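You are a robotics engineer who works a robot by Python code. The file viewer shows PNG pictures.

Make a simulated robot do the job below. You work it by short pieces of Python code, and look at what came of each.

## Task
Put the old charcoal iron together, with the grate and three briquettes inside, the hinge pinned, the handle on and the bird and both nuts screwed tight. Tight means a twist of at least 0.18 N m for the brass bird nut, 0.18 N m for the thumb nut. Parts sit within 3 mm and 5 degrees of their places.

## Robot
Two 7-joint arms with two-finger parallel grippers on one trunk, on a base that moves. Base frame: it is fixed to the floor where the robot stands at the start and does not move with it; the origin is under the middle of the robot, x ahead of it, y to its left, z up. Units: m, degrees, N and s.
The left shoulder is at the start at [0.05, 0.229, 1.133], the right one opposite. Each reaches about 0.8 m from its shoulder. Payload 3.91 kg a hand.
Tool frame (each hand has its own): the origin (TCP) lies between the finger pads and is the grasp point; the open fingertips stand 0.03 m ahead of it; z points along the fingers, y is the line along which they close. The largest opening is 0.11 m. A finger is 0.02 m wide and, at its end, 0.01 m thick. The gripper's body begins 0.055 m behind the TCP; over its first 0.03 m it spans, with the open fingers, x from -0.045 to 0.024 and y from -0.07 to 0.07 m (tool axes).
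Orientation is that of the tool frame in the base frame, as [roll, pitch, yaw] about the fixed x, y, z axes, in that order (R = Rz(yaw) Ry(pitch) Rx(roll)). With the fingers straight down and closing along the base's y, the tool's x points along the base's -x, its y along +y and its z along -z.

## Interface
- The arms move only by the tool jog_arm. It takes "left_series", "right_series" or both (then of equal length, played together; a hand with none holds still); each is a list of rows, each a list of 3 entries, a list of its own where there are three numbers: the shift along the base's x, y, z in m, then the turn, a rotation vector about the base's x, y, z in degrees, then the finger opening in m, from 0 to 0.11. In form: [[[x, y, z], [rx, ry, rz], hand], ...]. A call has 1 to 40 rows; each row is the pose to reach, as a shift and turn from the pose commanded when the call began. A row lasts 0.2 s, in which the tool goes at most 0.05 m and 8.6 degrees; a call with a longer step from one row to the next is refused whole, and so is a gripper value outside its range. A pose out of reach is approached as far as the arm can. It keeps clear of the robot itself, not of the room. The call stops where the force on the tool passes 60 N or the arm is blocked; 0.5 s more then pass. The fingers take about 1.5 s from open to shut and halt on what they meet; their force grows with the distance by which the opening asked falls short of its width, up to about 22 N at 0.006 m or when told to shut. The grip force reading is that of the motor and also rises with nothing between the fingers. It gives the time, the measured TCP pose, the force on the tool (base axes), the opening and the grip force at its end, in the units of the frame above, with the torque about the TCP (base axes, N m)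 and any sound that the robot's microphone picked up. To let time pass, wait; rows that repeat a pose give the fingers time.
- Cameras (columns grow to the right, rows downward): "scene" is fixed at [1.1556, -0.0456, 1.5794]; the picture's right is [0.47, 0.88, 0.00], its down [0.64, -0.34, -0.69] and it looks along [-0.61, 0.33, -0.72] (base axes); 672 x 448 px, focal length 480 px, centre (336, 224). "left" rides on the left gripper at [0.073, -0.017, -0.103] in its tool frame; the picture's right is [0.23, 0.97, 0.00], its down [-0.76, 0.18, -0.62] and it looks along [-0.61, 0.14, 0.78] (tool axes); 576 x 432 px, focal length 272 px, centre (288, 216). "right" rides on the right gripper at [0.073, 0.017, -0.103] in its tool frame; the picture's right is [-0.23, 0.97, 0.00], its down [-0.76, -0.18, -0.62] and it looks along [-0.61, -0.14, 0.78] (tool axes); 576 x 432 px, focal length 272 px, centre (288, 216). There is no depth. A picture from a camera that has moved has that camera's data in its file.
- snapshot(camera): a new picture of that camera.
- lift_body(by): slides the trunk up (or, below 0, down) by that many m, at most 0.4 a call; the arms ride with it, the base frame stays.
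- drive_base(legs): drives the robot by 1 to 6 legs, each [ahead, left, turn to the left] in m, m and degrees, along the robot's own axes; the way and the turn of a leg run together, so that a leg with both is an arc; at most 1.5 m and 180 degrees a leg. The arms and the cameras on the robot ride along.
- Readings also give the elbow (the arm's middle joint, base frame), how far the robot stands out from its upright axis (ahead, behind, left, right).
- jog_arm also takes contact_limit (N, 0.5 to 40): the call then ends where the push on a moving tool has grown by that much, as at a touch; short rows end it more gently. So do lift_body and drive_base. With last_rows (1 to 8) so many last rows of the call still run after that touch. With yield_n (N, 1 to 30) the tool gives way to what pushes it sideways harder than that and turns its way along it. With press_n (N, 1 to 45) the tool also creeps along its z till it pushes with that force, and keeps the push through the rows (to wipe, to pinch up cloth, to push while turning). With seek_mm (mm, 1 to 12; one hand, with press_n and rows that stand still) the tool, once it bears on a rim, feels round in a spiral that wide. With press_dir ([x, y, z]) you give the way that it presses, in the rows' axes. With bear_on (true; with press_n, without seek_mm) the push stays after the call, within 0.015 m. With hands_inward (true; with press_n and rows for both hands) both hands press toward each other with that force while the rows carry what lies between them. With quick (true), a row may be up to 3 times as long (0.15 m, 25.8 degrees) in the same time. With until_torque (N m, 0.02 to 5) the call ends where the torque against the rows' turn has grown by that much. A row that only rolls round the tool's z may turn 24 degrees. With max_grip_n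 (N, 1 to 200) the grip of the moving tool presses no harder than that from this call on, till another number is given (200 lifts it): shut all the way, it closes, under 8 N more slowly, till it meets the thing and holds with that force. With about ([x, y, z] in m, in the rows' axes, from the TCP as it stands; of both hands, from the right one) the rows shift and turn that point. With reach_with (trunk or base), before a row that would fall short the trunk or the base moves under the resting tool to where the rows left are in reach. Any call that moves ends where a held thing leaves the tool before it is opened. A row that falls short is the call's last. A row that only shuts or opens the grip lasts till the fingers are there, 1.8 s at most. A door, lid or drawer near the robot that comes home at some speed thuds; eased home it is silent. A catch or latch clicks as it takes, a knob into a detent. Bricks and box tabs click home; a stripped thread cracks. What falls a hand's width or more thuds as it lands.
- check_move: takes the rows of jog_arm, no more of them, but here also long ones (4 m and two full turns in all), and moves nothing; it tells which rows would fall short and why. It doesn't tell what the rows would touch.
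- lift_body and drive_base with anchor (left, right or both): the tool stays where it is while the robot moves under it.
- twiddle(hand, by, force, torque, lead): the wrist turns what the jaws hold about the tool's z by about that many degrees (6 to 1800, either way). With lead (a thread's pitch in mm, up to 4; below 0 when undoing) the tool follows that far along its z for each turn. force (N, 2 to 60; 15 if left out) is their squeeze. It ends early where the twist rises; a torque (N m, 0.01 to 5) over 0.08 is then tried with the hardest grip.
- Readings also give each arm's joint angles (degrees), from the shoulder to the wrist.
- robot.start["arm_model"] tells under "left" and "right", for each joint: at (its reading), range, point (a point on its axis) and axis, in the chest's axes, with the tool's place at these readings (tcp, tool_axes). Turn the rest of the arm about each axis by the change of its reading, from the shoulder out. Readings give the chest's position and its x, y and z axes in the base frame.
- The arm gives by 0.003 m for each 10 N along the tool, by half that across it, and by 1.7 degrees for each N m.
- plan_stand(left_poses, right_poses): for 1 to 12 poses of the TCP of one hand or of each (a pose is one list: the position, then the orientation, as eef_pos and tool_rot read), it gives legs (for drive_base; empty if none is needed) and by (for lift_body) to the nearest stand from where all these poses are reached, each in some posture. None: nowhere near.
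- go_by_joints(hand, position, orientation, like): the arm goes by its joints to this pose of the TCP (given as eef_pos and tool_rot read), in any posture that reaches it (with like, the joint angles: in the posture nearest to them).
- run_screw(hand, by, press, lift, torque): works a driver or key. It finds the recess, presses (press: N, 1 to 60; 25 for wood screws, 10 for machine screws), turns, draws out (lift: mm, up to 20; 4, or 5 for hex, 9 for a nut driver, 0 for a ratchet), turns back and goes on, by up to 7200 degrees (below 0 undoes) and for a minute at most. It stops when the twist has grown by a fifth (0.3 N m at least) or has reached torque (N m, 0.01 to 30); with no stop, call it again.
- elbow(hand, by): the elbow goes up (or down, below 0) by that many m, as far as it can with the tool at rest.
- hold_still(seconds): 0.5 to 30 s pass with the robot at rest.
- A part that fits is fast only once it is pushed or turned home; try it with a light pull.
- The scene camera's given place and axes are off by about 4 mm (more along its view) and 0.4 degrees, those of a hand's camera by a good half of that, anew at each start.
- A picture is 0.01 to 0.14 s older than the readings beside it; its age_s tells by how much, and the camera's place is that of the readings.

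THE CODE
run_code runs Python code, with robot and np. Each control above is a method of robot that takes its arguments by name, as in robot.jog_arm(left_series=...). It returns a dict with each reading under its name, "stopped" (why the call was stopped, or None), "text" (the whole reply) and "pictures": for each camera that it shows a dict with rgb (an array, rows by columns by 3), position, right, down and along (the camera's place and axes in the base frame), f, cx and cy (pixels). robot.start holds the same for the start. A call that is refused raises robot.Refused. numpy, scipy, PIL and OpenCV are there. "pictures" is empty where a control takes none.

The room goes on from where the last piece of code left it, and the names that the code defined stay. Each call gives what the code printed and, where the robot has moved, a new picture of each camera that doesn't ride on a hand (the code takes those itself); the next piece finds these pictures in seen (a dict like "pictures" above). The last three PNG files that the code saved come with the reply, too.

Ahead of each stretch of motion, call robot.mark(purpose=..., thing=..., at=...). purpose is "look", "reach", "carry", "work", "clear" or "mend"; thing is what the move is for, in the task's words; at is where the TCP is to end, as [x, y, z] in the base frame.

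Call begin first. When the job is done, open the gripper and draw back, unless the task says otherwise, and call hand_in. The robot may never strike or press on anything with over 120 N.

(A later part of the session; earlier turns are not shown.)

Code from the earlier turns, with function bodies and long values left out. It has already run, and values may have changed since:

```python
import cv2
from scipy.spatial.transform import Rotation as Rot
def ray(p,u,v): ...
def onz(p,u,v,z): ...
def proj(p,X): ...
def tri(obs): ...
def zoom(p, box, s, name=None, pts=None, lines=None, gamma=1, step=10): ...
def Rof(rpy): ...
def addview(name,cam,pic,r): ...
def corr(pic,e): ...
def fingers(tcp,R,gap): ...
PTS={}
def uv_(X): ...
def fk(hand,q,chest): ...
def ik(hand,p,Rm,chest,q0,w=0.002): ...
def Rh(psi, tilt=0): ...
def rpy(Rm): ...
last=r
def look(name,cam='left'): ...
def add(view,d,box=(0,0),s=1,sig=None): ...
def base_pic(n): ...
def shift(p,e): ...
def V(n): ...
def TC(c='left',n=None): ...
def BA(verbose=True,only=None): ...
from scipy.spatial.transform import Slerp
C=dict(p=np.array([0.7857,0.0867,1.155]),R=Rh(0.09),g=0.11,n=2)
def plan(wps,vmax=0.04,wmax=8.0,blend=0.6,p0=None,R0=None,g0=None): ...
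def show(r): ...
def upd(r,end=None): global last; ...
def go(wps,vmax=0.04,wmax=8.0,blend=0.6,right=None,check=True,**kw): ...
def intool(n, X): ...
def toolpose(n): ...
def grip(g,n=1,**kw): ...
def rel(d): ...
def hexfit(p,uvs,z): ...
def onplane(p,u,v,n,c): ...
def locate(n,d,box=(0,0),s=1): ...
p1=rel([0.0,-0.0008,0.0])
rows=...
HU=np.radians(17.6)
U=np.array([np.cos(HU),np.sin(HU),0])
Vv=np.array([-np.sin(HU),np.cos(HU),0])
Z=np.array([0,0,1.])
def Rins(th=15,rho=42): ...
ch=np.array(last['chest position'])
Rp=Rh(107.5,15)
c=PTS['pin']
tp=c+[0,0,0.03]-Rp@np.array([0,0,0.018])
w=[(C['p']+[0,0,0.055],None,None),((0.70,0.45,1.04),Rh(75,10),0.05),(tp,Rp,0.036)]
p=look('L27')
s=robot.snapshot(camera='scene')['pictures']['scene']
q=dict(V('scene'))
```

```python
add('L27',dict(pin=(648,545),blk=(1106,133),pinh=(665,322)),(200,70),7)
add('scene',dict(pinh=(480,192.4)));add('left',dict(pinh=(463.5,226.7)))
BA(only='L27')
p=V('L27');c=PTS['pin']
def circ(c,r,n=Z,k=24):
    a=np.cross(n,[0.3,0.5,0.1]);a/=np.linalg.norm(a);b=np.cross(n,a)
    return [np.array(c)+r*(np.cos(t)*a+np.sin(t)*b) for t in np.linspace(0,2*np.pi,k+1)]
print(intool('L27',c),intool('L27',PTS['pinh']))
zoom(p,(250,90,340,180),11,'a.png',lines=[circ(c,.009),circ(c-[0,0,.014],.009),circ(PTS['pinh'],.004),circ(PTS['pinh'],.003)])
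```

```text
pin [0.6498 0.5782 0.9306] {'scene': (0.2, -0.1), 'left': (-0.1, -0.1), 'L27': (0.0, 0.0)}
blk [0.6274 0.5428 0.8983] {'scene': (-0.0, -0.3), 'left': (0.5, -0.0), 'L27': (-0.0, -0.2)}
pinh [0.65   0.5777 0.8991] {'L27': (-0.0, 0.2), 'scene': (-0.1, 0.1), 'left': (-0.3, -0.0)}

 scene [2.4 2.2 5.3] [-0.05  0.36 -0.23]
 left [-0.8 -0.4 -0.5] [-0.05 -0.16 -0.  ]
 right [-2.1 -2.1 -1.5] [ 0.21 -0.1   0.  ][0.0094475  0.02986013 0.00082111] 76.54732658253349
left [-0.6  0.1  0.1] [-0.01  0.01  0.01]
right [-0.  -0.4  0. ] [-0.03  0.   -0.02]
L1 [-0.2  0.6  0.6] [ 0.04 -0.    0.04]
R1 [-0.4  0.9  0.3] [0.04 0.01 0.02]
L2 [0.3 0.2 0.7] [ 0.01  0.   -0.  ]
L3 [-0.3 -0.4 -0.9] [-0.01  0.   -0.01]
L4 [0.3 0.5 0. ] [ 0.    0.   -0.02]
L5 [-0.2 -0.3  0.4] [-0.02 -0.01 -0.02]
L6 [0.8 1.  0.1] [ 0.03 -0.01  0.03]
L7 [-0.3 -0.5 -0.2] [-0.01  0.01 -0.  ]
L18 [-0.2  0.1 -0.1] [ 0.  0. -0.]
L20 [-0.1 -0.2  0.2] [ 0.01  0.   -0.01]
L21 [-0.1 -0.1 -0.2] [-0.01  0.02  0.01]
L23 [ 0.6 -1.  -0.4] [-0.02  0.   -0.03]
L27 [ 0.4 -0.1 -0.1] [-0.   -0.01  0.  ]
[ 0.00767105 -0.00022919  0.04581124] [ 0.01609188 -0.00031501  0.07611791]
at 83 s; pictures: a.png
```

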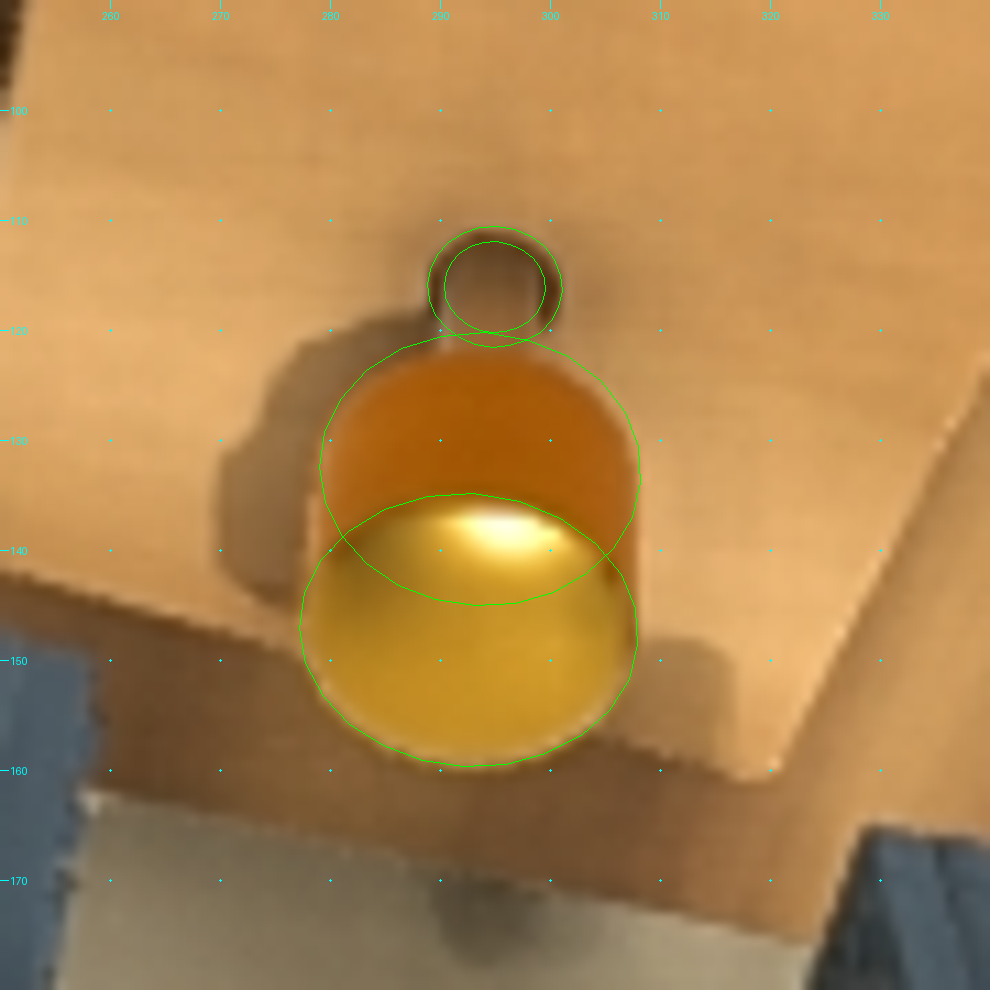

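```python
d=intool('L27',PTS['pin'])-[-0.0005,0,0.018];print(d)
go([(rel(d),None,0.03)],vmax=0.015)
r=grip(0.0,2)
assert 0.014<r['left_finger_gap']<0.02 and r['left_gripper_force']>18
p=look('L28')
zoom(p,(220,90,380,230),7,'a.png',lines=[circ(c,.009),circ(c-[0,0,.0128],.009)])
robot.mark(purpose="carry",thing="hinge pin",at=(PTS['hole1']-0.1*U).tolist())
r=go([(C['p']+[0,0,0.06],None,None)],vmax=0.012)
p=look('L29')
zoom(p,(220,70,380,210),7,'b.png')
def scene():
    s=robot.snapshot(camera='scene')['pictures']['scene'];q=dict(V('scene'));q['rgb']=s['rgb'];return q
q29=scene();zoom(q29,(450,140,520,225),12,'c.png',step=5)
```

```text
[ 0.00817105 -0.00022919  0.02781124]
t 84.0 stop: None | pos [0.6509, 0.5724, 0.9471] rot [179.8, 14.6, -72.6] F [-0.6, -0.5, 0.2] M [0.0, 0.0, -0.01] gap 0.0309 gf 0.1 
  q [86.5, 83.8, -85.7, 61.1, -105.3, 89.4, -95.3] elb [0.497 0.256 1.128] chest [0.2949, -0.1431, 1.1304] cmd [0.6516 0.5731 0.9478]
   ["left joints allow a turn about the tool's z of: [70.0, -260.0]"]
t 84.7 stop: None | pos [0.6508, 0.5725, 0.9471] rot [179.8, 14.6, -72.6] F [-0.8, 0.4, 0.4] M [0.0, -0.02, 0.04] gap 0.0168 gf 22.1 
  q [86.5, 83.8, -85.7, 61.1, -105.3, 89.4, -95.4] elb [0.497 0.256 1.128] chest [0.2949, -0.1431, 1.1304] cmd [0.6514 0.573  0.9476]
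   ["left joints allow a turn about the tool's z of: [70.0, -260.0]", 'left_mean force: [-0.13, -0.26, -0.35]']
L28 cam in tool [ 0.0733 -0.0184 -0.104 ] [-0.6076  0.1419  0.7815]
t 86.4 stop: None | pos [0.6508, 0.5736, 1.0073] rot [179.8, 14.6, -72.6] F [0.1, 0.6, -0.2] M [0.01, -0.03, 0.02] gap 0.0168 gf 21.8 
  q [92.9, 82.6, -80.5, 59.6, -110.7, 99.1, -98.7] elb [0.501 0.253 1.137] chest [0.2949, -0.1431, 1.1303] cmd [0.6513 0.5731 1.0076]
   ["left joints allow a turn about the tool's z of: [70.0, -270.0]"]
L29 cam in tool [ 0.0738 -0.0167 -0.103 ] [-0.6076  0.1416  0.7816]
at 86 s; pictures: scene, a.png, b.png, c.png
```

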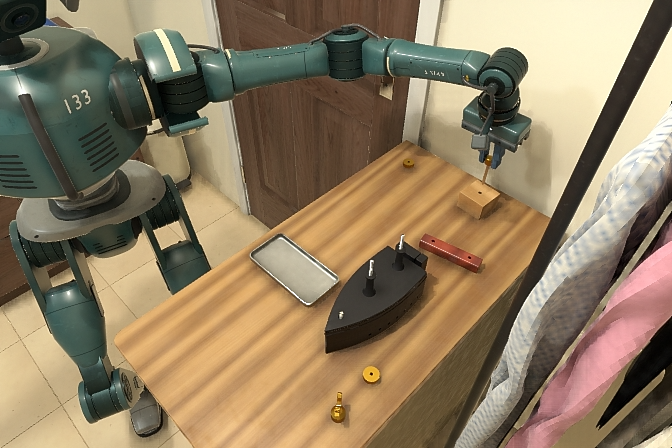

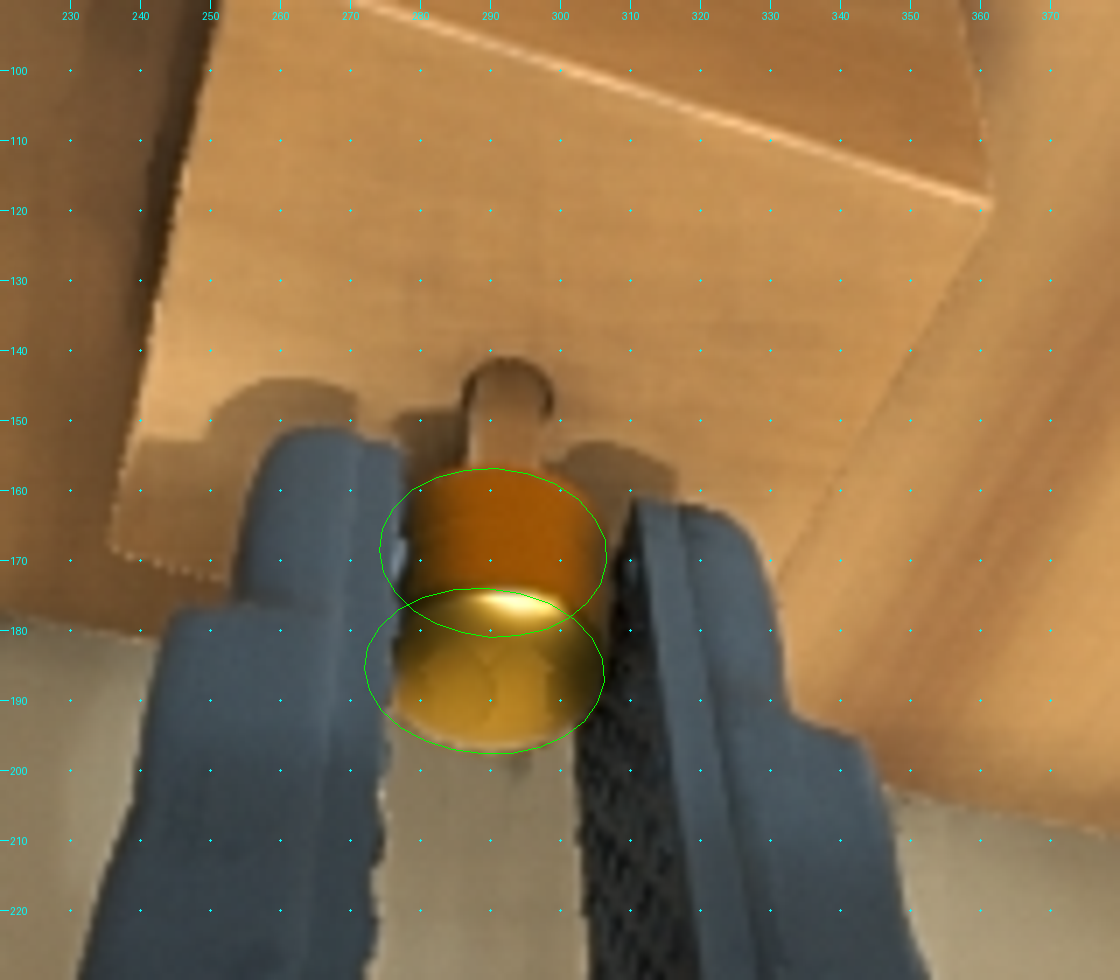

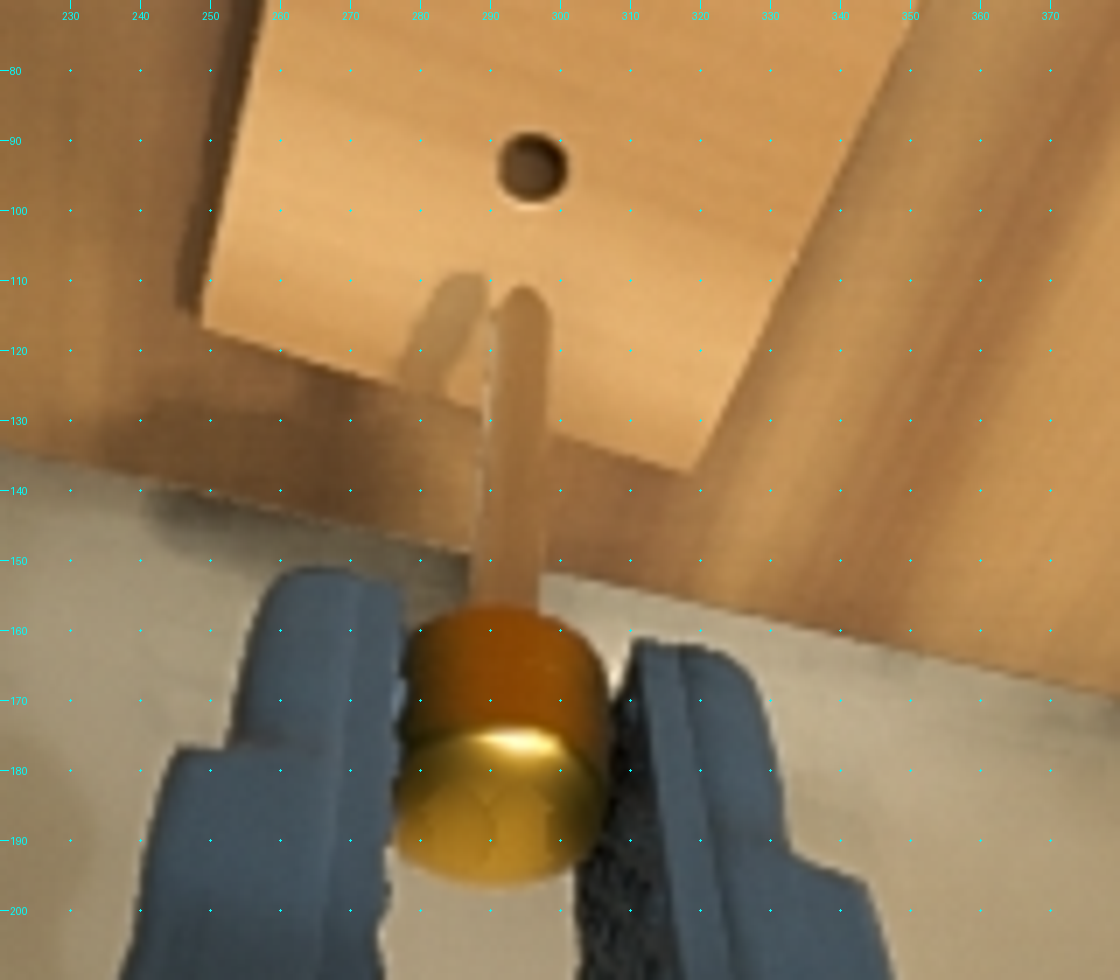

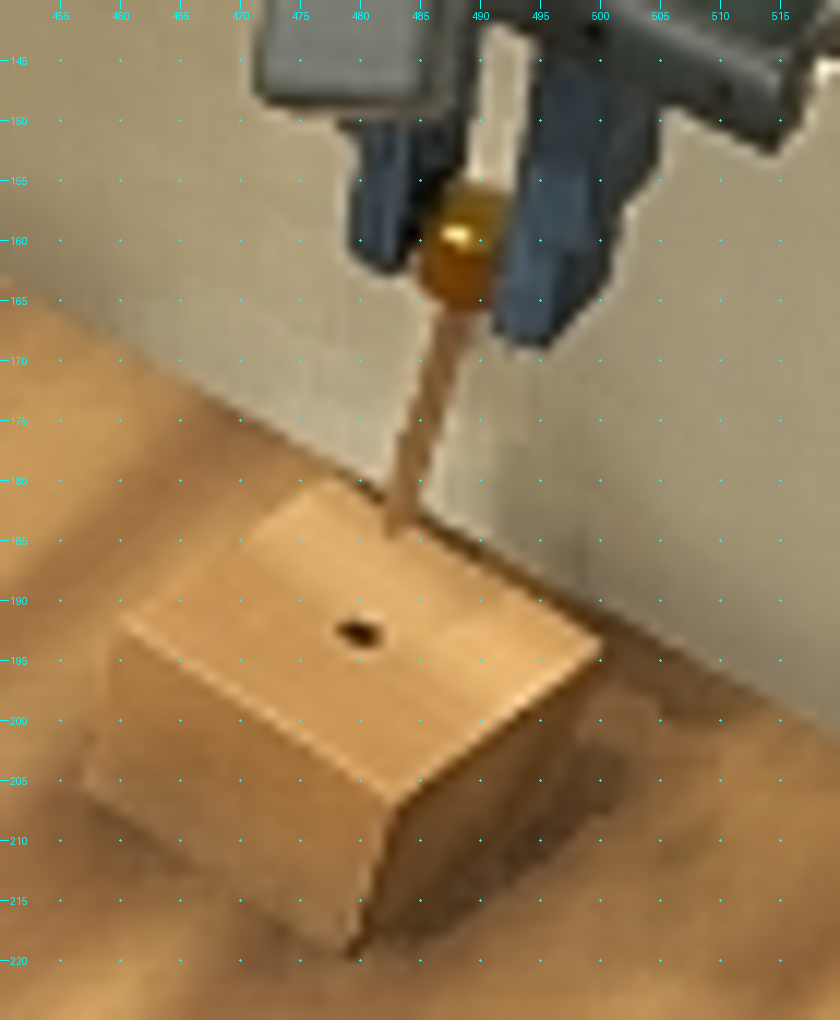

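```python
locate('L29',dict(pinh=(532,167)),(220,70),7)
p=V('L29')
X,e=tri([(p,294.9,113.3),(q29,482.9,183.9)]);print(X,e,intool('L29',X))
tp29,R29=toolpose('L29');dpin=R29.T@np.array([0,0,-1.]);print(dpin)
ht=onz(TC(),291.7,185.0,0.0172);print(ht)
tipT=intool('L29',X);dd=tipT-ht;print(np.linalg.norm(dd),dd/np.linalg.norm(dd))
t=TC('left','L29')
dp=dd/np.linalg.norm(dd)
zoom(t,(250,100,340,205),10,'a.png',lines=[circ(ht,.0087,dp),circ(ht+.0128*dp,.0087,dp),circ(tipT,.002,dp),circ(tipT-.003*dp,.003,dp),circ(tipT-.04*dp,.003,dp)])
Ri=Rins(np.degrees(np.arctan2(dp[0],dp[2])),42)
H=PTS['hole1'].copy();print(H,PTS['hole2'],np.degrees(np.arctan2(*(PTS['lug2_b']+PTS['lug2_c']-PTS['lug1_a']-PTS['lug1_d'])[1::-1])))
pre=H-0.012*U-Ri@tipT;print(pre,uv_(pre))
Rmid=Slerp([0,1],Rot.from_matrix([C['R'],Ri]))([0.75]).as_matrix()[0]
w=[(pre+[0,0,0.06]+0.04*Vv,Rmid,None),(pre,Ri,None)]
rows,_=plan(w,0.03,7);q=np.array(last['left_joint angles'])
for row in rows:
    pp=C['p']+row[0];RR=Rot.from_rotvec(np.radians(row[1])).as_matrix()@C['R']
    q,e=ik('left',pp,RR,ch,q);print(uv_(pp+RR@tipT),q.round(),round(e,1),uv_(fk('left',q,ch)[2][3]),uv_(fk('left',q,ch)[2][5]))
go(w,0.03,7,check='only')
```

```text
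locate [ 0.5 -0.4 -0.3] [-0.  -0.1] [0.6512 0.5728 1.0069] [179.86  14.65 -72.47]
[0.64951444 0.57894392 0.92212716] [array([-0.6,  0.3]), array([-0.2,  0. ])] [ 0.01527878 -0.00041805  0.08366114]
[ 0.25297415 -0.00230641  0.96747029]
[0.00020279 0.00076771 0.0172    ]
0.06815991618567431 [ 0.22118558 -0.01739677  0.97507656]
[0.71540833 0.32706214 0.93285798] [0.75763243 0.33970887 0.93365912] 17.342176975161358
[0.62234315 0.29974642 0.93581838] [0.683 0.101 0.936]
[0.791 0.352 0.922] [  93.   84.  -80.   61. -109.   99.  -96.] 0.0 [0.497 0.256 1.136] [0.789 0.305 1.192]
[0.788 0.336 0.922] [  93.   85.  -80.   63. -105.   99.  -91.] 0.0 [0.488 0.26  1.136] [0.78  0.306 1.194]
[0.785 0.317 0.922] [  92.   88.  -80.   67. -100.   98.  -84.] 0.0 [0.476 0.266 1.135] [0.768 0.308 1.195]
[0.782 0.297 0.922] [ 92.  91. -80.  70. -95.  97. -78.] 0.0 [0.462 0.271 1.135] [0.754 0.309 1.195]
[0.78  0.279 0.923] [ 92.  94. -80.  74. -90.  95. -72.] 0.0 [0.447 0.276 1.134] [0.74  0.31  1.193]
[0.778 0.26  0.925] [ 93.  97. -81.  78. -85.  91. -66.] 0.0 [0.431 0.281 1.133] [0.725 0.31  1.189]
[0.776 0.243 0.927] [ 93. 100. -83.  82. -81.  88. -60.] 0.0 [0.413 0.285 1.131] [0.708 0.308 1.185]
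[0.775 0.226 0.93 ] [ 94. 103. -84.  87. -77.  83. -54.] 0.0 [0.395 0.288 1.129] [0.691 0.306 1.179]
[0.773 0.209 0.934] [ 95. 107. -86.  91. -74.  79. -49.] 0.0 [0.377 0.289 1.126] [0.674 0.302 1.171]
[0.772 0.194 0.937] [ 96. 111. -88.  96. -71.  74. -44.] 0.0 [0.358 0.29  1.122] [0.656 0.297 1.163]
[0.77  0.179 0.941] [ 97. 114. -90. 101. -69.  68. -39.] 0.0 [0.339 0.29  1.118] [0.637 0.29  1.154]
[0.769 0.166 0.946] [ 98. 118. -92. 105. -68.  62. -34.] 0.0 [0.32  0.288 1.113] [0.619 0.282 1.143]
[0.767 0.153 0.95 ] [ 99. 121. -94. 110. -68.  56. -29.] 0.0 [0.301 0.285 1.108] [0.6   0.272 1.132]
[0.765 0.141 0.955] [ 99. 125. -96. 115. -68.  50. -24.] 0.0 [0.283 0.28  1.103] [0.582 0.26  1.121]
[0.763 0.129 0.96 ] [100. 128. -98. 120. -69.  43. -18.] 0.0 [0.265 0.275 1.098] [0.565 0.246 1.109]
[0.76  0.119 0.965] [  99.  131. -101.  125.  -71.   36.  -12.] 0.0 [0.249 0.27  1.096] [0.547 0.23  1.096]
[0.759 0.11  0.967] [  98.  134. -104.  129.  -75.   28.   -6.] 0.0 [0.236 0.265 1.096] [0.532 0.214 1.081]
[0.761 0.107 0.962] [  97.  135. -109.  132.  -81.   18.    2.] 0.0 [0.232 0.263 1.1  ] [0.523 0.201 1.059]
[0.764 0.104 0.956] [  78.  130. -107.  134.  -71.   -5.   -2.] 0.0 [0.256 0.272 1.163] [0.515 0.186 1.036]
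[0.766 0.102 0.949] [  76.  127. -112.  135.  -65.  -17.   -6.] 0.0 [0.272 0.277 1.166] [0.508 0.169 1.014]
[0.767 0.101 0.942] [  77.  124. -118.  136.  -62.  -27.   -7.] 0.0 [0.287 0.282 1.156] [0.503 0.151 0.992]
[0.768 0.1   0.936] [  79.  120. -124.  136.  -61.  -36.   -7.] 0.0 [0.301 0.285 1.145] [0.499 0.136 0.975]
[0.768 0.099 0.933] [  81.  119. -127.  137.  -61.  -40.   -6.] 0.0 [0.31  0.287 1.14 ] [0.498 0.128 0.967]
23 every row is in reach
at 86 s; pictures: scene, a.png
```

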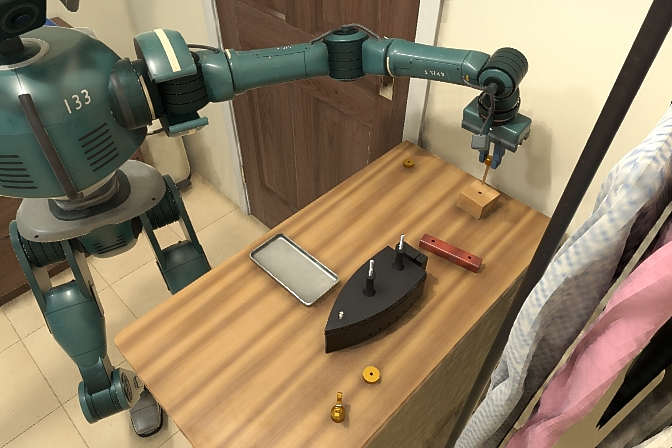

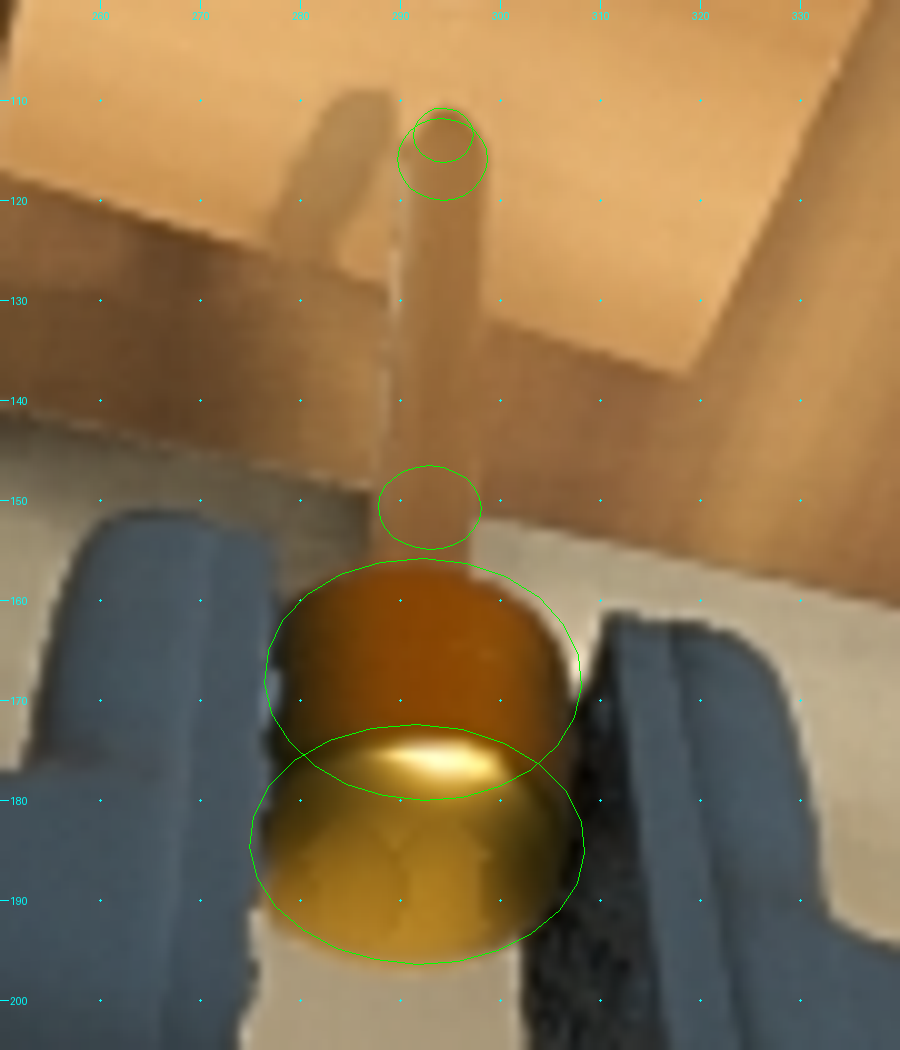

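```python
HU=np.radians(17.45);U=np.array([np.cos(HU),np.sin(HU),0]);Vv=np.array([-np.sin(HU),np.cos(HU),0])
tipT=np.array([0.0159,-0.0001,0.0831]);dp=np.array([np.sin(np.radians(14)),0,np.cos(np.radians(14))])
Ri=Rins(14,42);H=PTS['hole1']+[0,0,0.0002]
pre=H-0.022*U-Ri@tipT
Rmid=Slerp([0,1],Rot.from_matrix([C['R'],Ri]))([0.8]).as_matrix()[0]
robot.mark(purpose="carry",thing="hinge pin",at=pre.tolist())
r=go([(pre+[0,0,0.045]+0.04*Vv-0.005*U,Rmid,None),(pre,Ri,None)],0.03,6.5)
p=look('L30')
KB=['hole1','lug1_a','lug1_b','lug1_c','lug1_d','lug2_a','lug2_b','lug2_c','body_c1','h1','h2']
zoom(p,(180,30,400,210),6.5,'a.png',gamma=.6,pts=[PTS[k] for k in KB])
q30=scene();zoom(q30,(250,140,450,290),7,'b.png',gamma=.7,pts=[C['p']+C['R']@tipT])
```

```text
t 91.9 stop: None | pos [0.6135, 0.299, 0.9374] rot [104.7, -46.4, 87.5] F [-0.4, -0.2, -0.9] M [-0.01, -0.01, 0.02] gap 0.0168 gf 21.6 
  q [83.0, 121.6, -129.3, 137.1, -63.1, -37.1, -6.3] elb [0.293 0.282 1.138] chest [0.2952, -0.1425, 1.1324] cmd [0.613  0.2982 0.9367]
   ["left joints allow a turn about the tool's z of: [180.0, -250.0]"]
L30 cam in tool [ 0.0721 -0.0169 -0.1024] [-0.6062  0.1437  0.7822]
at 92 s; pictures: scene, a.png, b.png
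```

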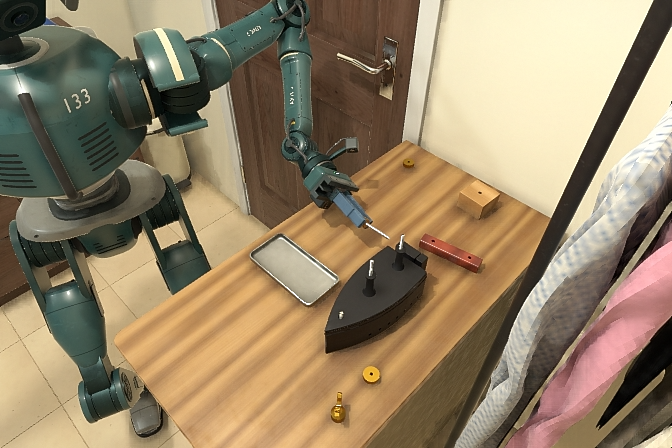

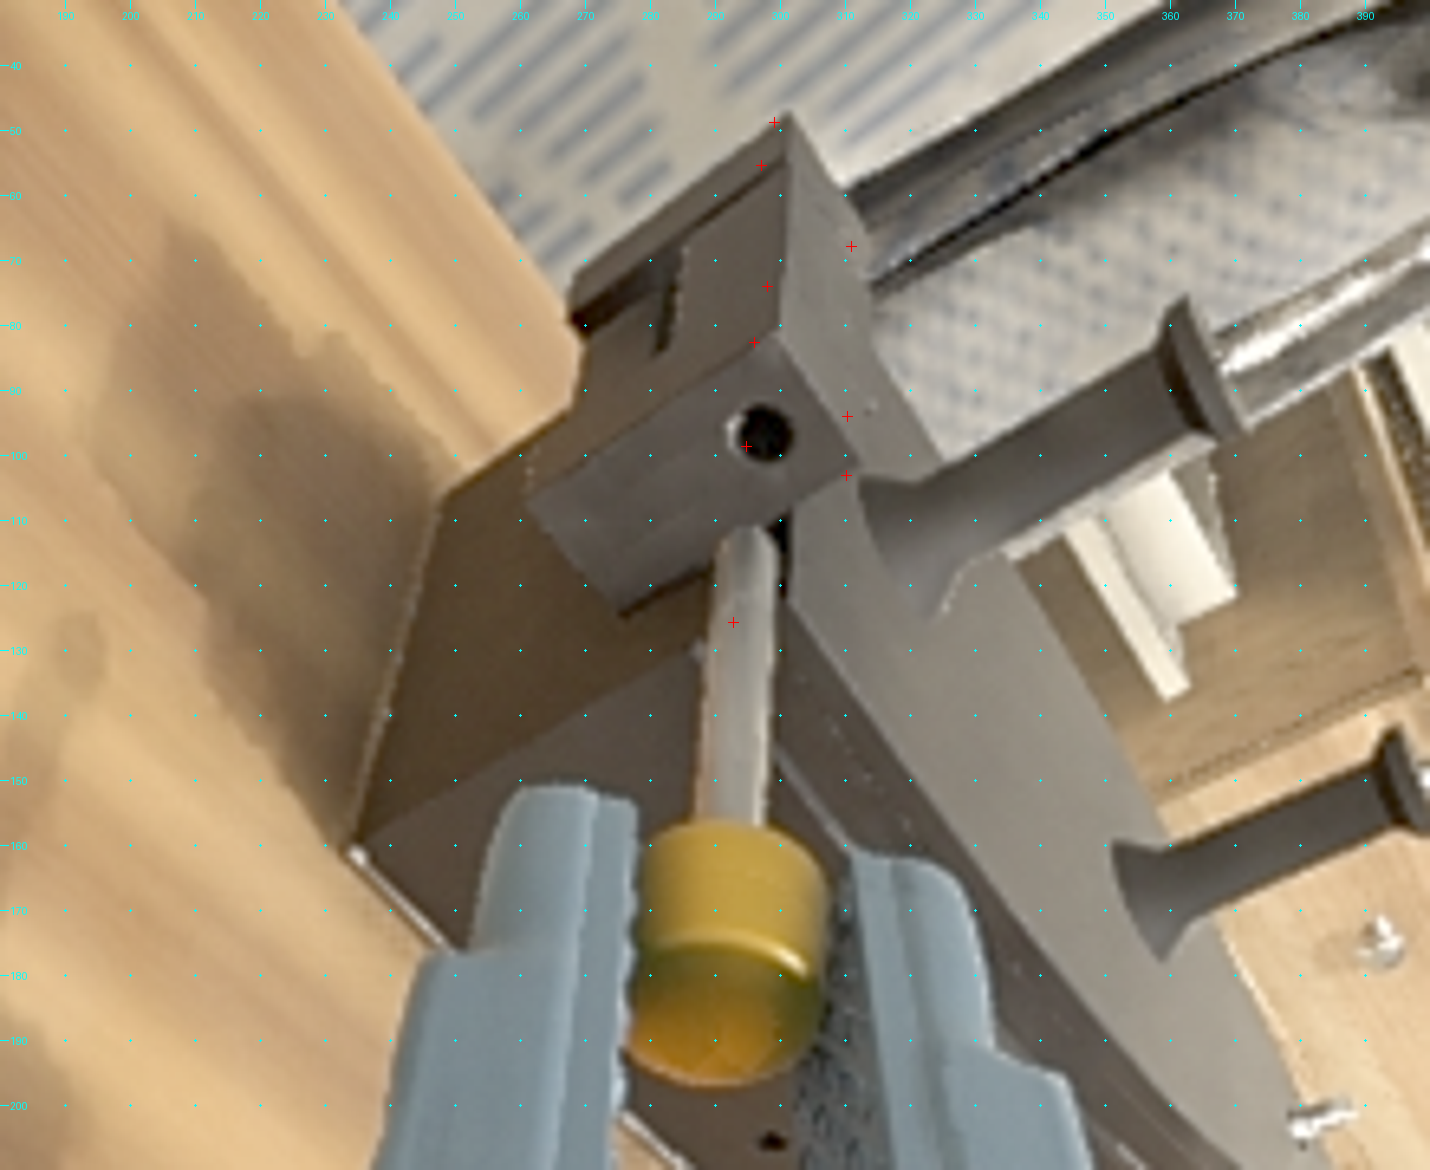

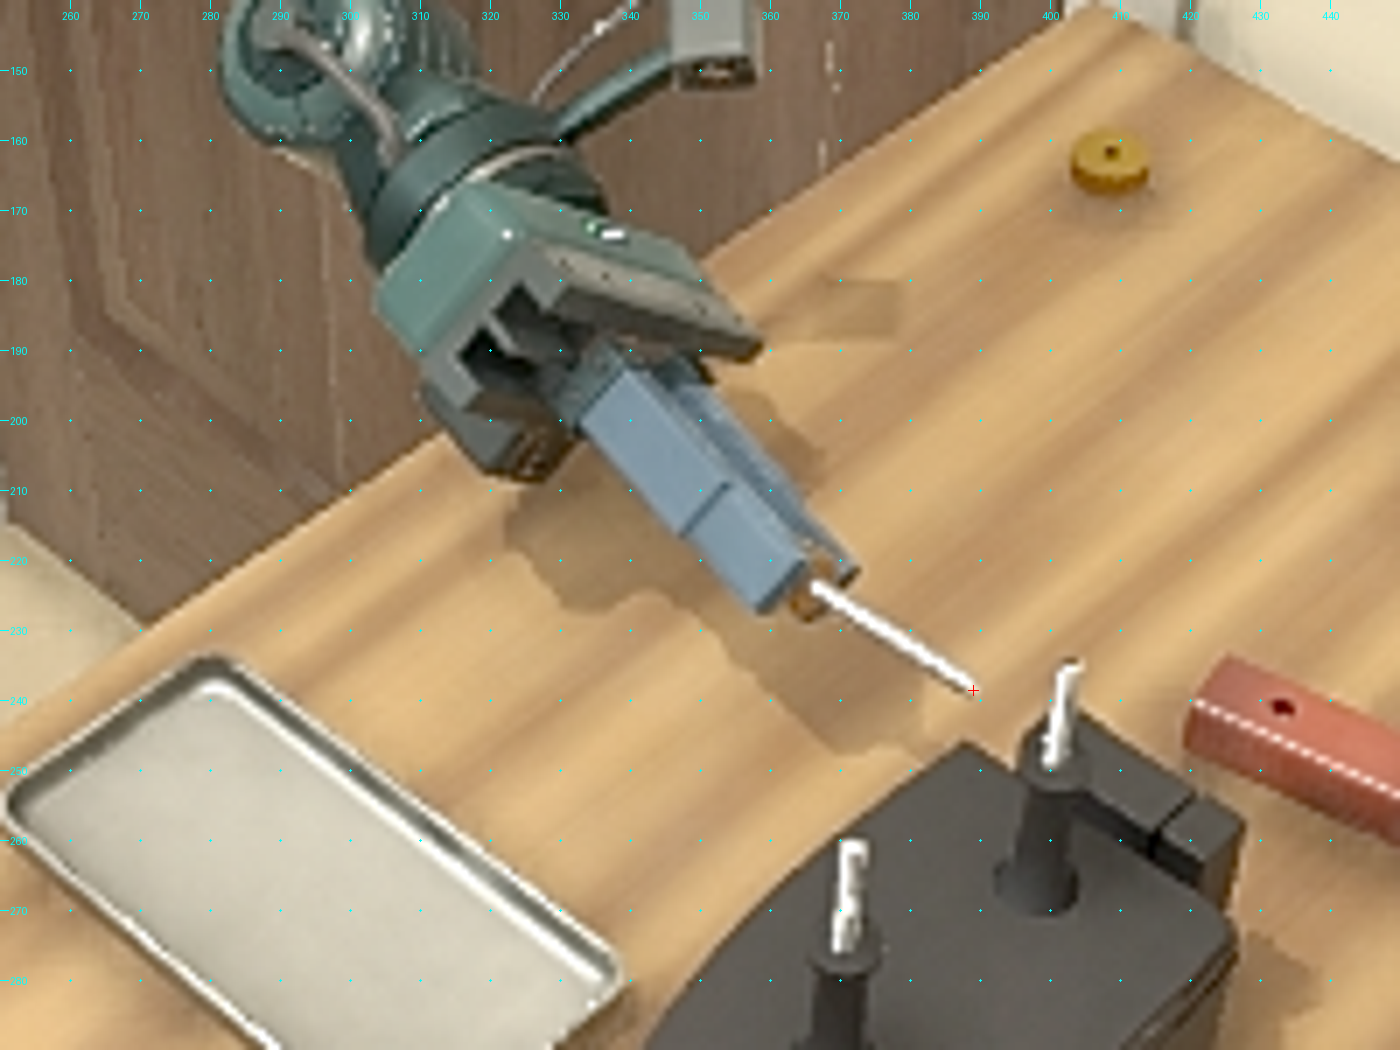

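```python
locate('L30',dict(lug1_a=(778,328),lug1_d=(858,462),lug2_b=(789,112),hole1=(760,433)),(180,30),6.5)
p=V('L30')
X,e=tri([(p,294.7,113.4),(q30,389.2,238.7)]);print(X,e,intool('L30',X))
X2,e=tri([(p,291.9,168.3),(q30,366.2,223.4)]);print(X2,e,intool('L30',X2))
B=np.array([U,Vv,Z])
print('tip-hole',B@(X-PTS['hole1']),'base-hole',B@(X2-PTS['hole1']))
tp,Rm=toolpose('L30');print('model tip-hole',B@(tp+Rm@tipT-PTS['hole1']),'dir',B@Rm@dp)
print(intool('L30',PTS['hole1']))
```

```text
locate [-1.  -0.1 -1.9] [-1.   0.2  0.6  0.1 -0.1 -0.2  0.3  0.1] [0.6128 0.2984 0.9354] [104.54 -46.26  87.59]
[0.69395738 0.32124296 0.93221672] [array([-0. , -0.2]), array([-0.1,  0. ])] [ 0.01583467 -0.00034246  0.08284339]
[0.64196915 0.30437605 0.93259552] [array([0.1, 0.2]), array([ 0.1, -0. ])] [0.0029425  0.00036436 0.02973308]
tip-hole [-0.02220877  0.00088119 -0.00064126] base-hole [-0.0768624   0.0003804  -0.00026246]
model tip-hole [-0.02194436  0.00070291 -0.00047633] dir [0.99997303 0.00370963 0.00633795]
[0.02094255 0.00070846 0.10445872]
at 92 s; pictures: none, as the robot has not moved
```

```python
robot.mark(purpose="work",thing="hinge pin",at=(C['p']+0.077*U).tolist())
r=go([(C['p']+0.018*U-0.0008*Vv+0.0006*Z,None,None)],0.008)
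p=look('L31')
zoom(p,(250,50,350,150),11,'a.png',gamma=.6,pts=[PTS[k] for k in KB])
q31=scene();zoom(q31,(355,210,435,280),12,'b.png',gamma=.7,pts=[C['p']+C['R']@tipT])
```

```text
t 93.2 stop: None | pos [0.6312, 0.3011, 0.9377] rot [104.7, -46.4, 87.5] F [0.7, 0.4, -0.8] M [0.0, 0.03, 0.0] gap 0.0168 gf 21.6 
  q [83.4, 118.2, -127.5, 135.5, -58.9, -37.5, -8.0] elb [0.313 0.287 1.134] chest [0.2952, -0.1425, 1.1324] cmd [0.6306 0.3025 0.9374]
   ["left joints allow a turn about the tool's z of: [180.0, -270.0]"]
L31 cam in tool [ 0.0744 -0.0187 -0.1027] [-0.6054  0.1422  0.7832]
at 93 s; pictures: scene, a.png, b.png
```

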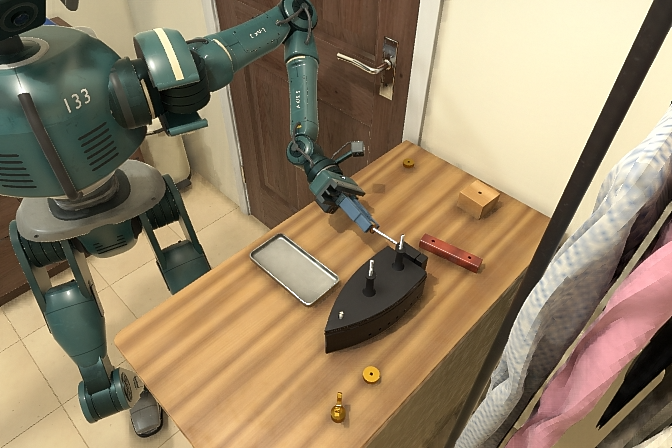

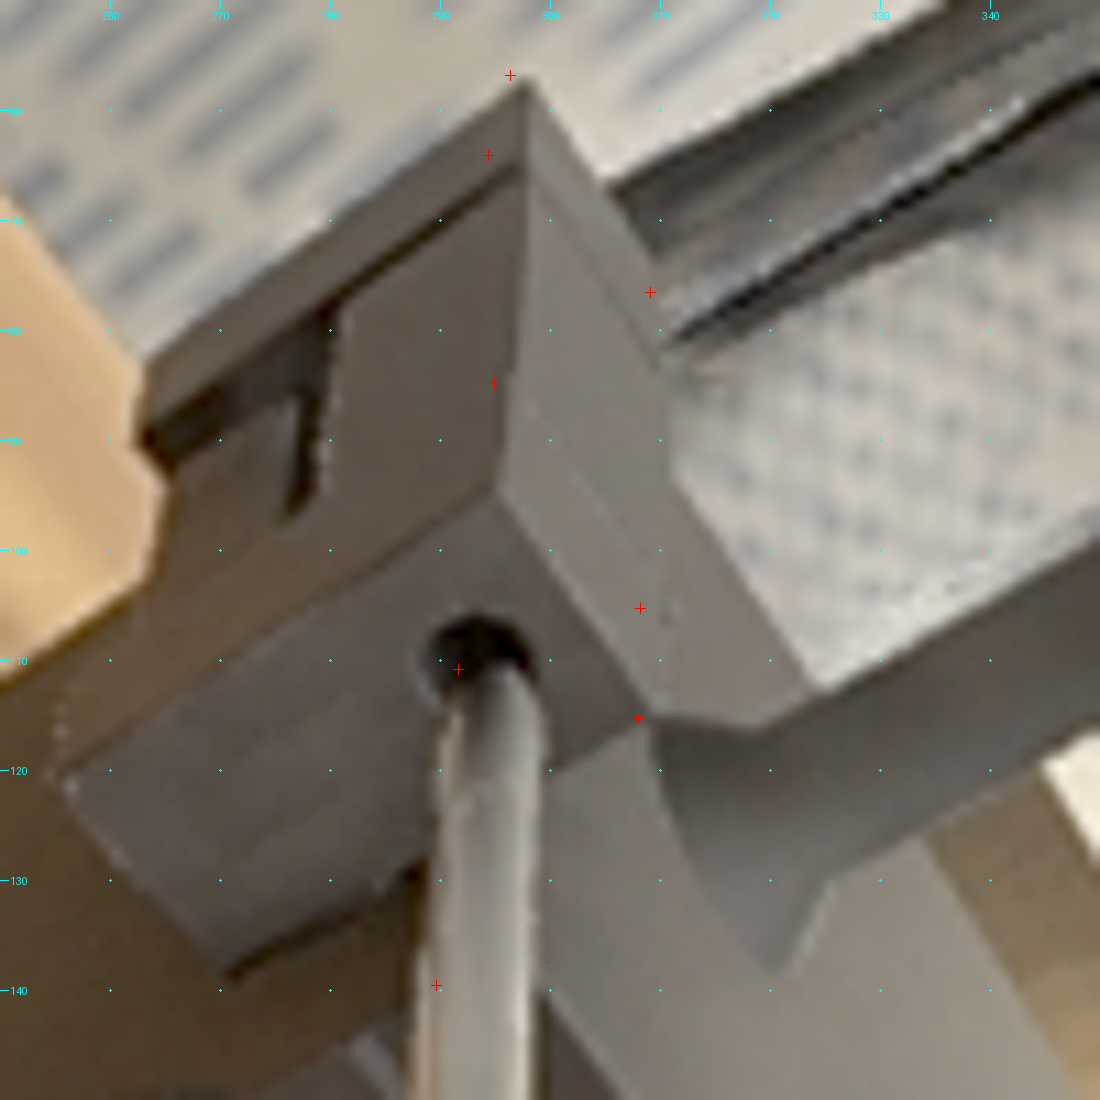

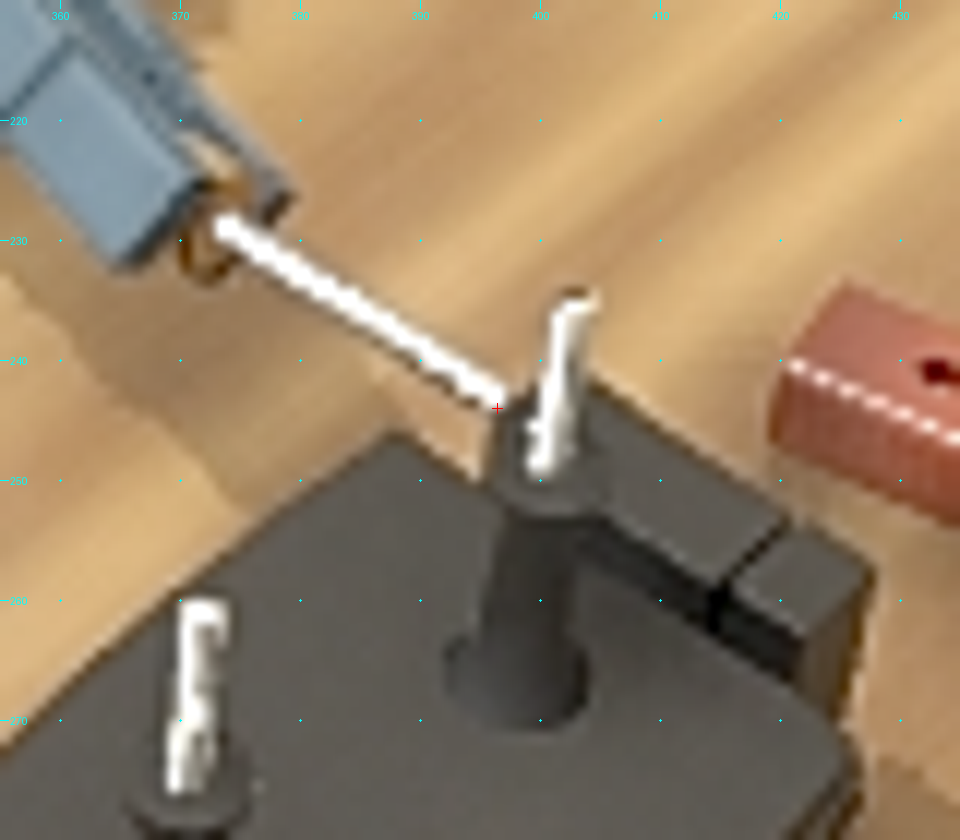

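```python
hp=onplane(TC(),293.5,110.5,dp,tipT@dp+0.004);e=hp-(tipT+0.004*dp);print(e)
p1=rel(e*0.8)+0.002*U
r=go([(p1,None,None),(p1+0.058*U,None,None)],0.004,blend=0.3,contact_limit=5)
p=look('L32')
zoom(p,(220,80,380,230),7,'a.png',gamma=.6,pts=[PTS[k] for k in KB])
q32=scene();zoom(q32,(355,210,435,280),12,'b.png',gamma=.7,pts=[C['p']+C['R']@tipT,PTS['lug2_b']])
print(B@(C['p']+C['R']@tipT-PTS['hole1']))
```

```text
[-0.00081829 -0.001041    0.00020402]
t 96.6 stop: stopped in row 15 (left hand): the force on the tool changed by as much as was asked; the commanded pose now lies on the row's line, as far along as the tool got | pos [0.677, 0.3161, 0.9367] rot [104.7, -46.4, 87.5] F [-0.6, 1.7, 0.8] M [0.03, 0.0, 0.01] gap 0.0168 gf 22.2 
  q [84.6, 109.9, -123.8, 129.1, -51.3, -37.5, -9.4] elb [0.355 0.289 1.128] chest [0.2952, -0.1423, 1.1324] cmd [0.677  0.3161 0.9367]
   ["left joints allow a turn about the tool's z of: [170.0, -290.0]", "stopped in row 15 (left hand): the force on the tool changed by as much as was asked; the commanded pose now lies on the row's line, as far along as the tool got"]
L32 cam in tool [ 0.075  -0.0182 -0.1032] [-0.6054  0.1419  0.7833]
[ 0.0445801  -0.00162977  0.00074745]
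at 97 s; pictures: scene, a.png, b.png
```

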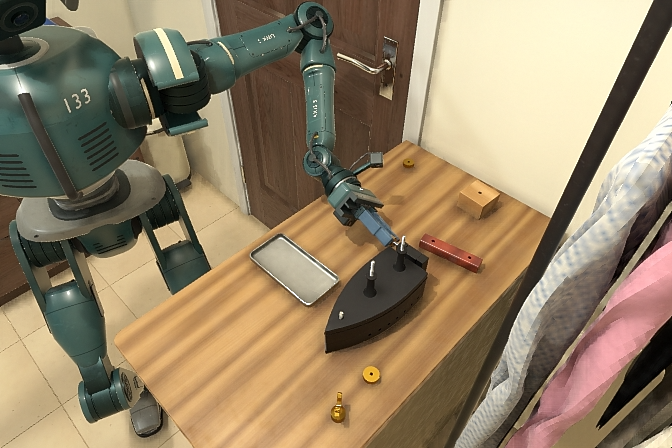

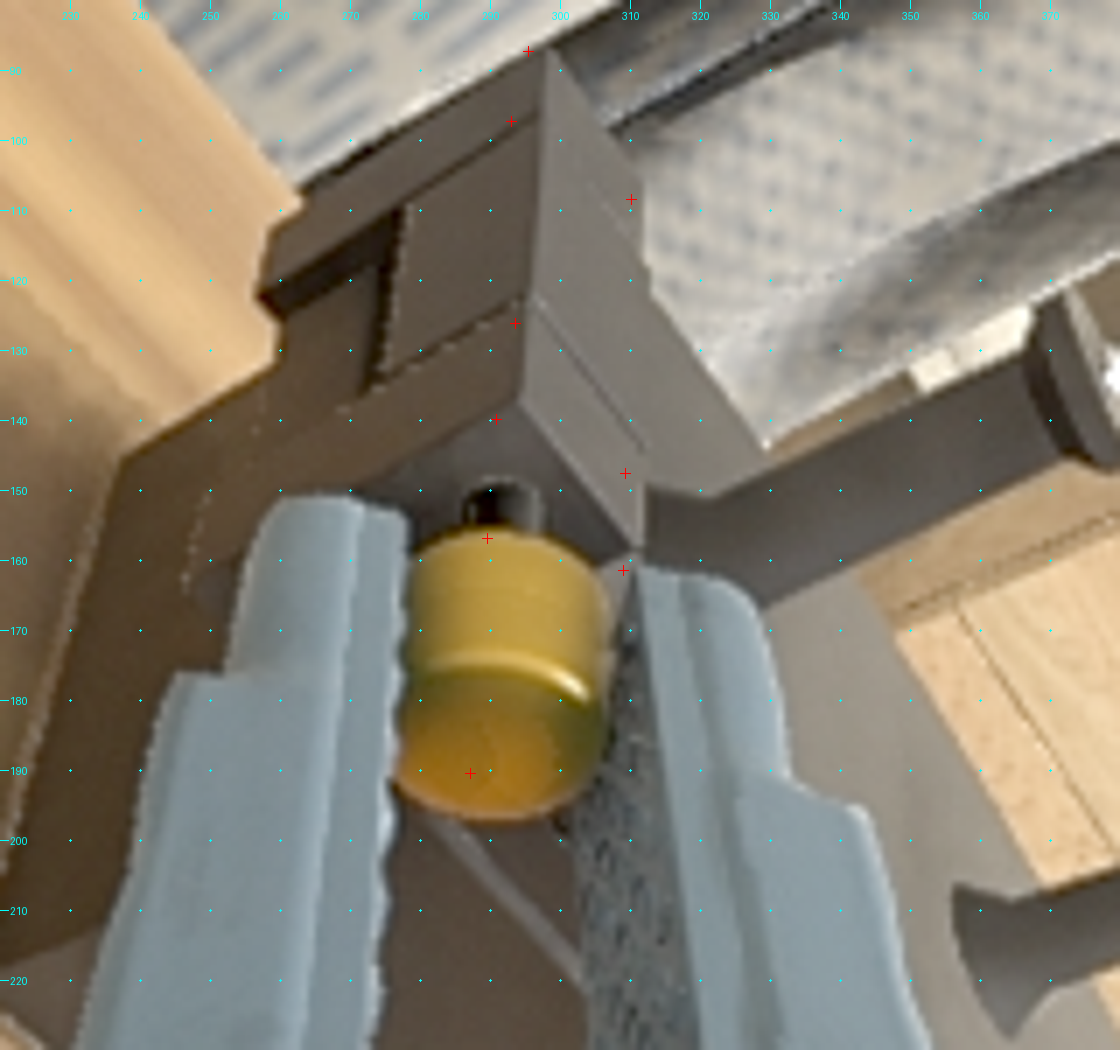

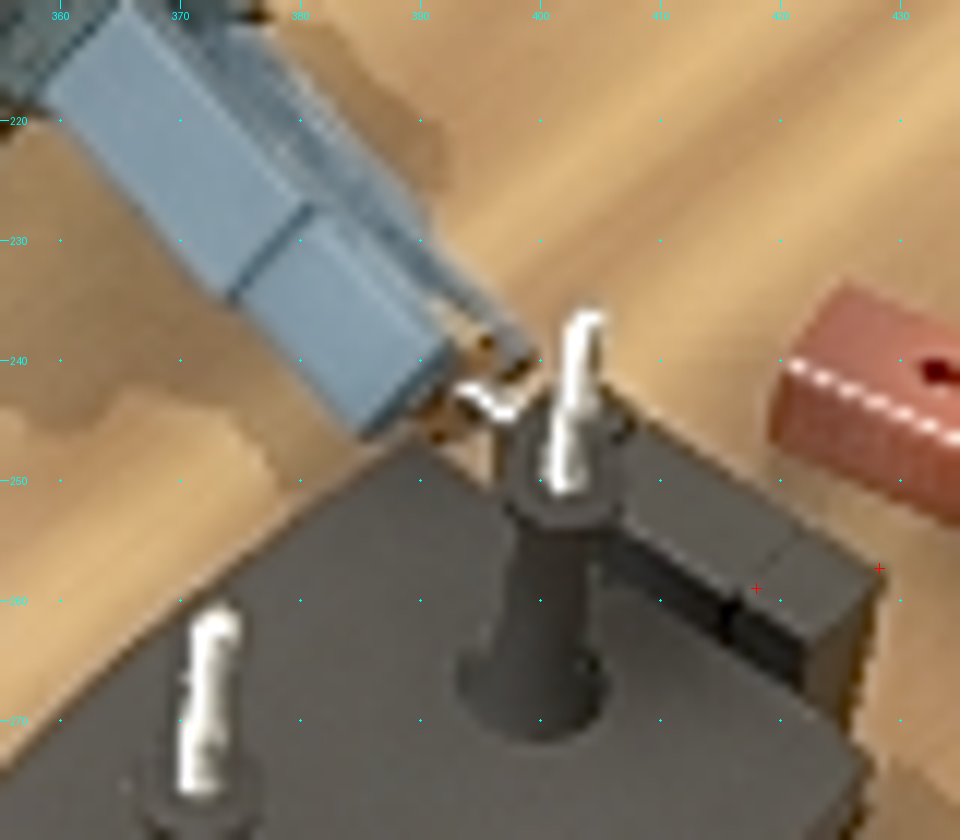

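```python
r=robot.hold_still(seconds=0.5);show(r);print(B@np.array(r['left_mean force']) if 'left_mean force' in r else r.keys(),B@np.array(r['left_moment']))
import itertools
def flow(qa,qb,c,h=7):
    a=cv2.cvtColor(qa['rgb'],cv2.COLOR_RGB2GRAY).astype(np.float32);b=cv2.cvtColor(qb['rgb'],cv2.COLOR_RGB2GRAY).astype(np.float32)
    a=cv2.GaussianBlur(a,(0,0),.8);b=cv2.GaussianBlur(b,(0,0),.8)
    T=cv2.getRectSubPix(a,(2*h+1,2*h+1),(c[0]-.5,c[1]-.5));T=(T-T.mean())/T.std();best=None
    for dx,dy in itertools.product(np.arange(-3,3.01,.1),repeat=2):
        W=cv2.getRectSubPix(b,(2*h+1,2*h+1),(c[0]-.5+dx,c[1]-.5+dy));s=((W-W.mean())/W.std()*T).mean()
        if best is None or s>best[0]:best=(s,dx,dy)
    return np.round(best,3)
for k in['tipbot','stt','lug2_b','h1']:
    c=proj(q31,PTS[k]);f=flow(q31,q32,c,5);print(k,f,(B@(onz(q31,*(c+f[1:]),PTS[k][2])-PTS[k])*1000).round(1))
t=TC('left','L32')
zoom(t,(260,130,330,205),12,'a.png',gamma=.7,step=5)
zoom(TC('left','L31'),(260,130,330,205),12,'b.png',gamma=.7,step=5)
```

```text
t 97.2 stop: None | pos [0.6769, 0.3161, 0.9366] rot [104.7, -46.4, 87.5] F [-0.2, 1.3, -0.6] M [0.01, -0.01, 0.01] gap 0.0168 gf 22.0 
  q [84.6, 109.9, -123.8, 129.1, -51.4, -37.5, -9.4] elb [0.355 0.289 1.128] chest [0.2952, -0.1424, 1.1324] cmd [0.677  0.3161 0.9367]
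   ['left_mean force: [0.27, 1.5, -0.23]']
[ 0.70738445  1.35000268 -0.23      ] [ 0.00654106 -0.01253852  0.01      ]
tipbot [ 0.994  0.1   -0.1  ] [-0.   0.2  0. ]
stt [ 0.996 -0.1    0.   ] [-0.1 -0.1  0. ]
lug2_b [0.991 0.7   0.7  ] [ 1.8 -0.4  0. ]
h1 [0.997 0.    0.   ] [-0. -0. -0.]
at 97 s; pictures: scene, a.png, b.png
```

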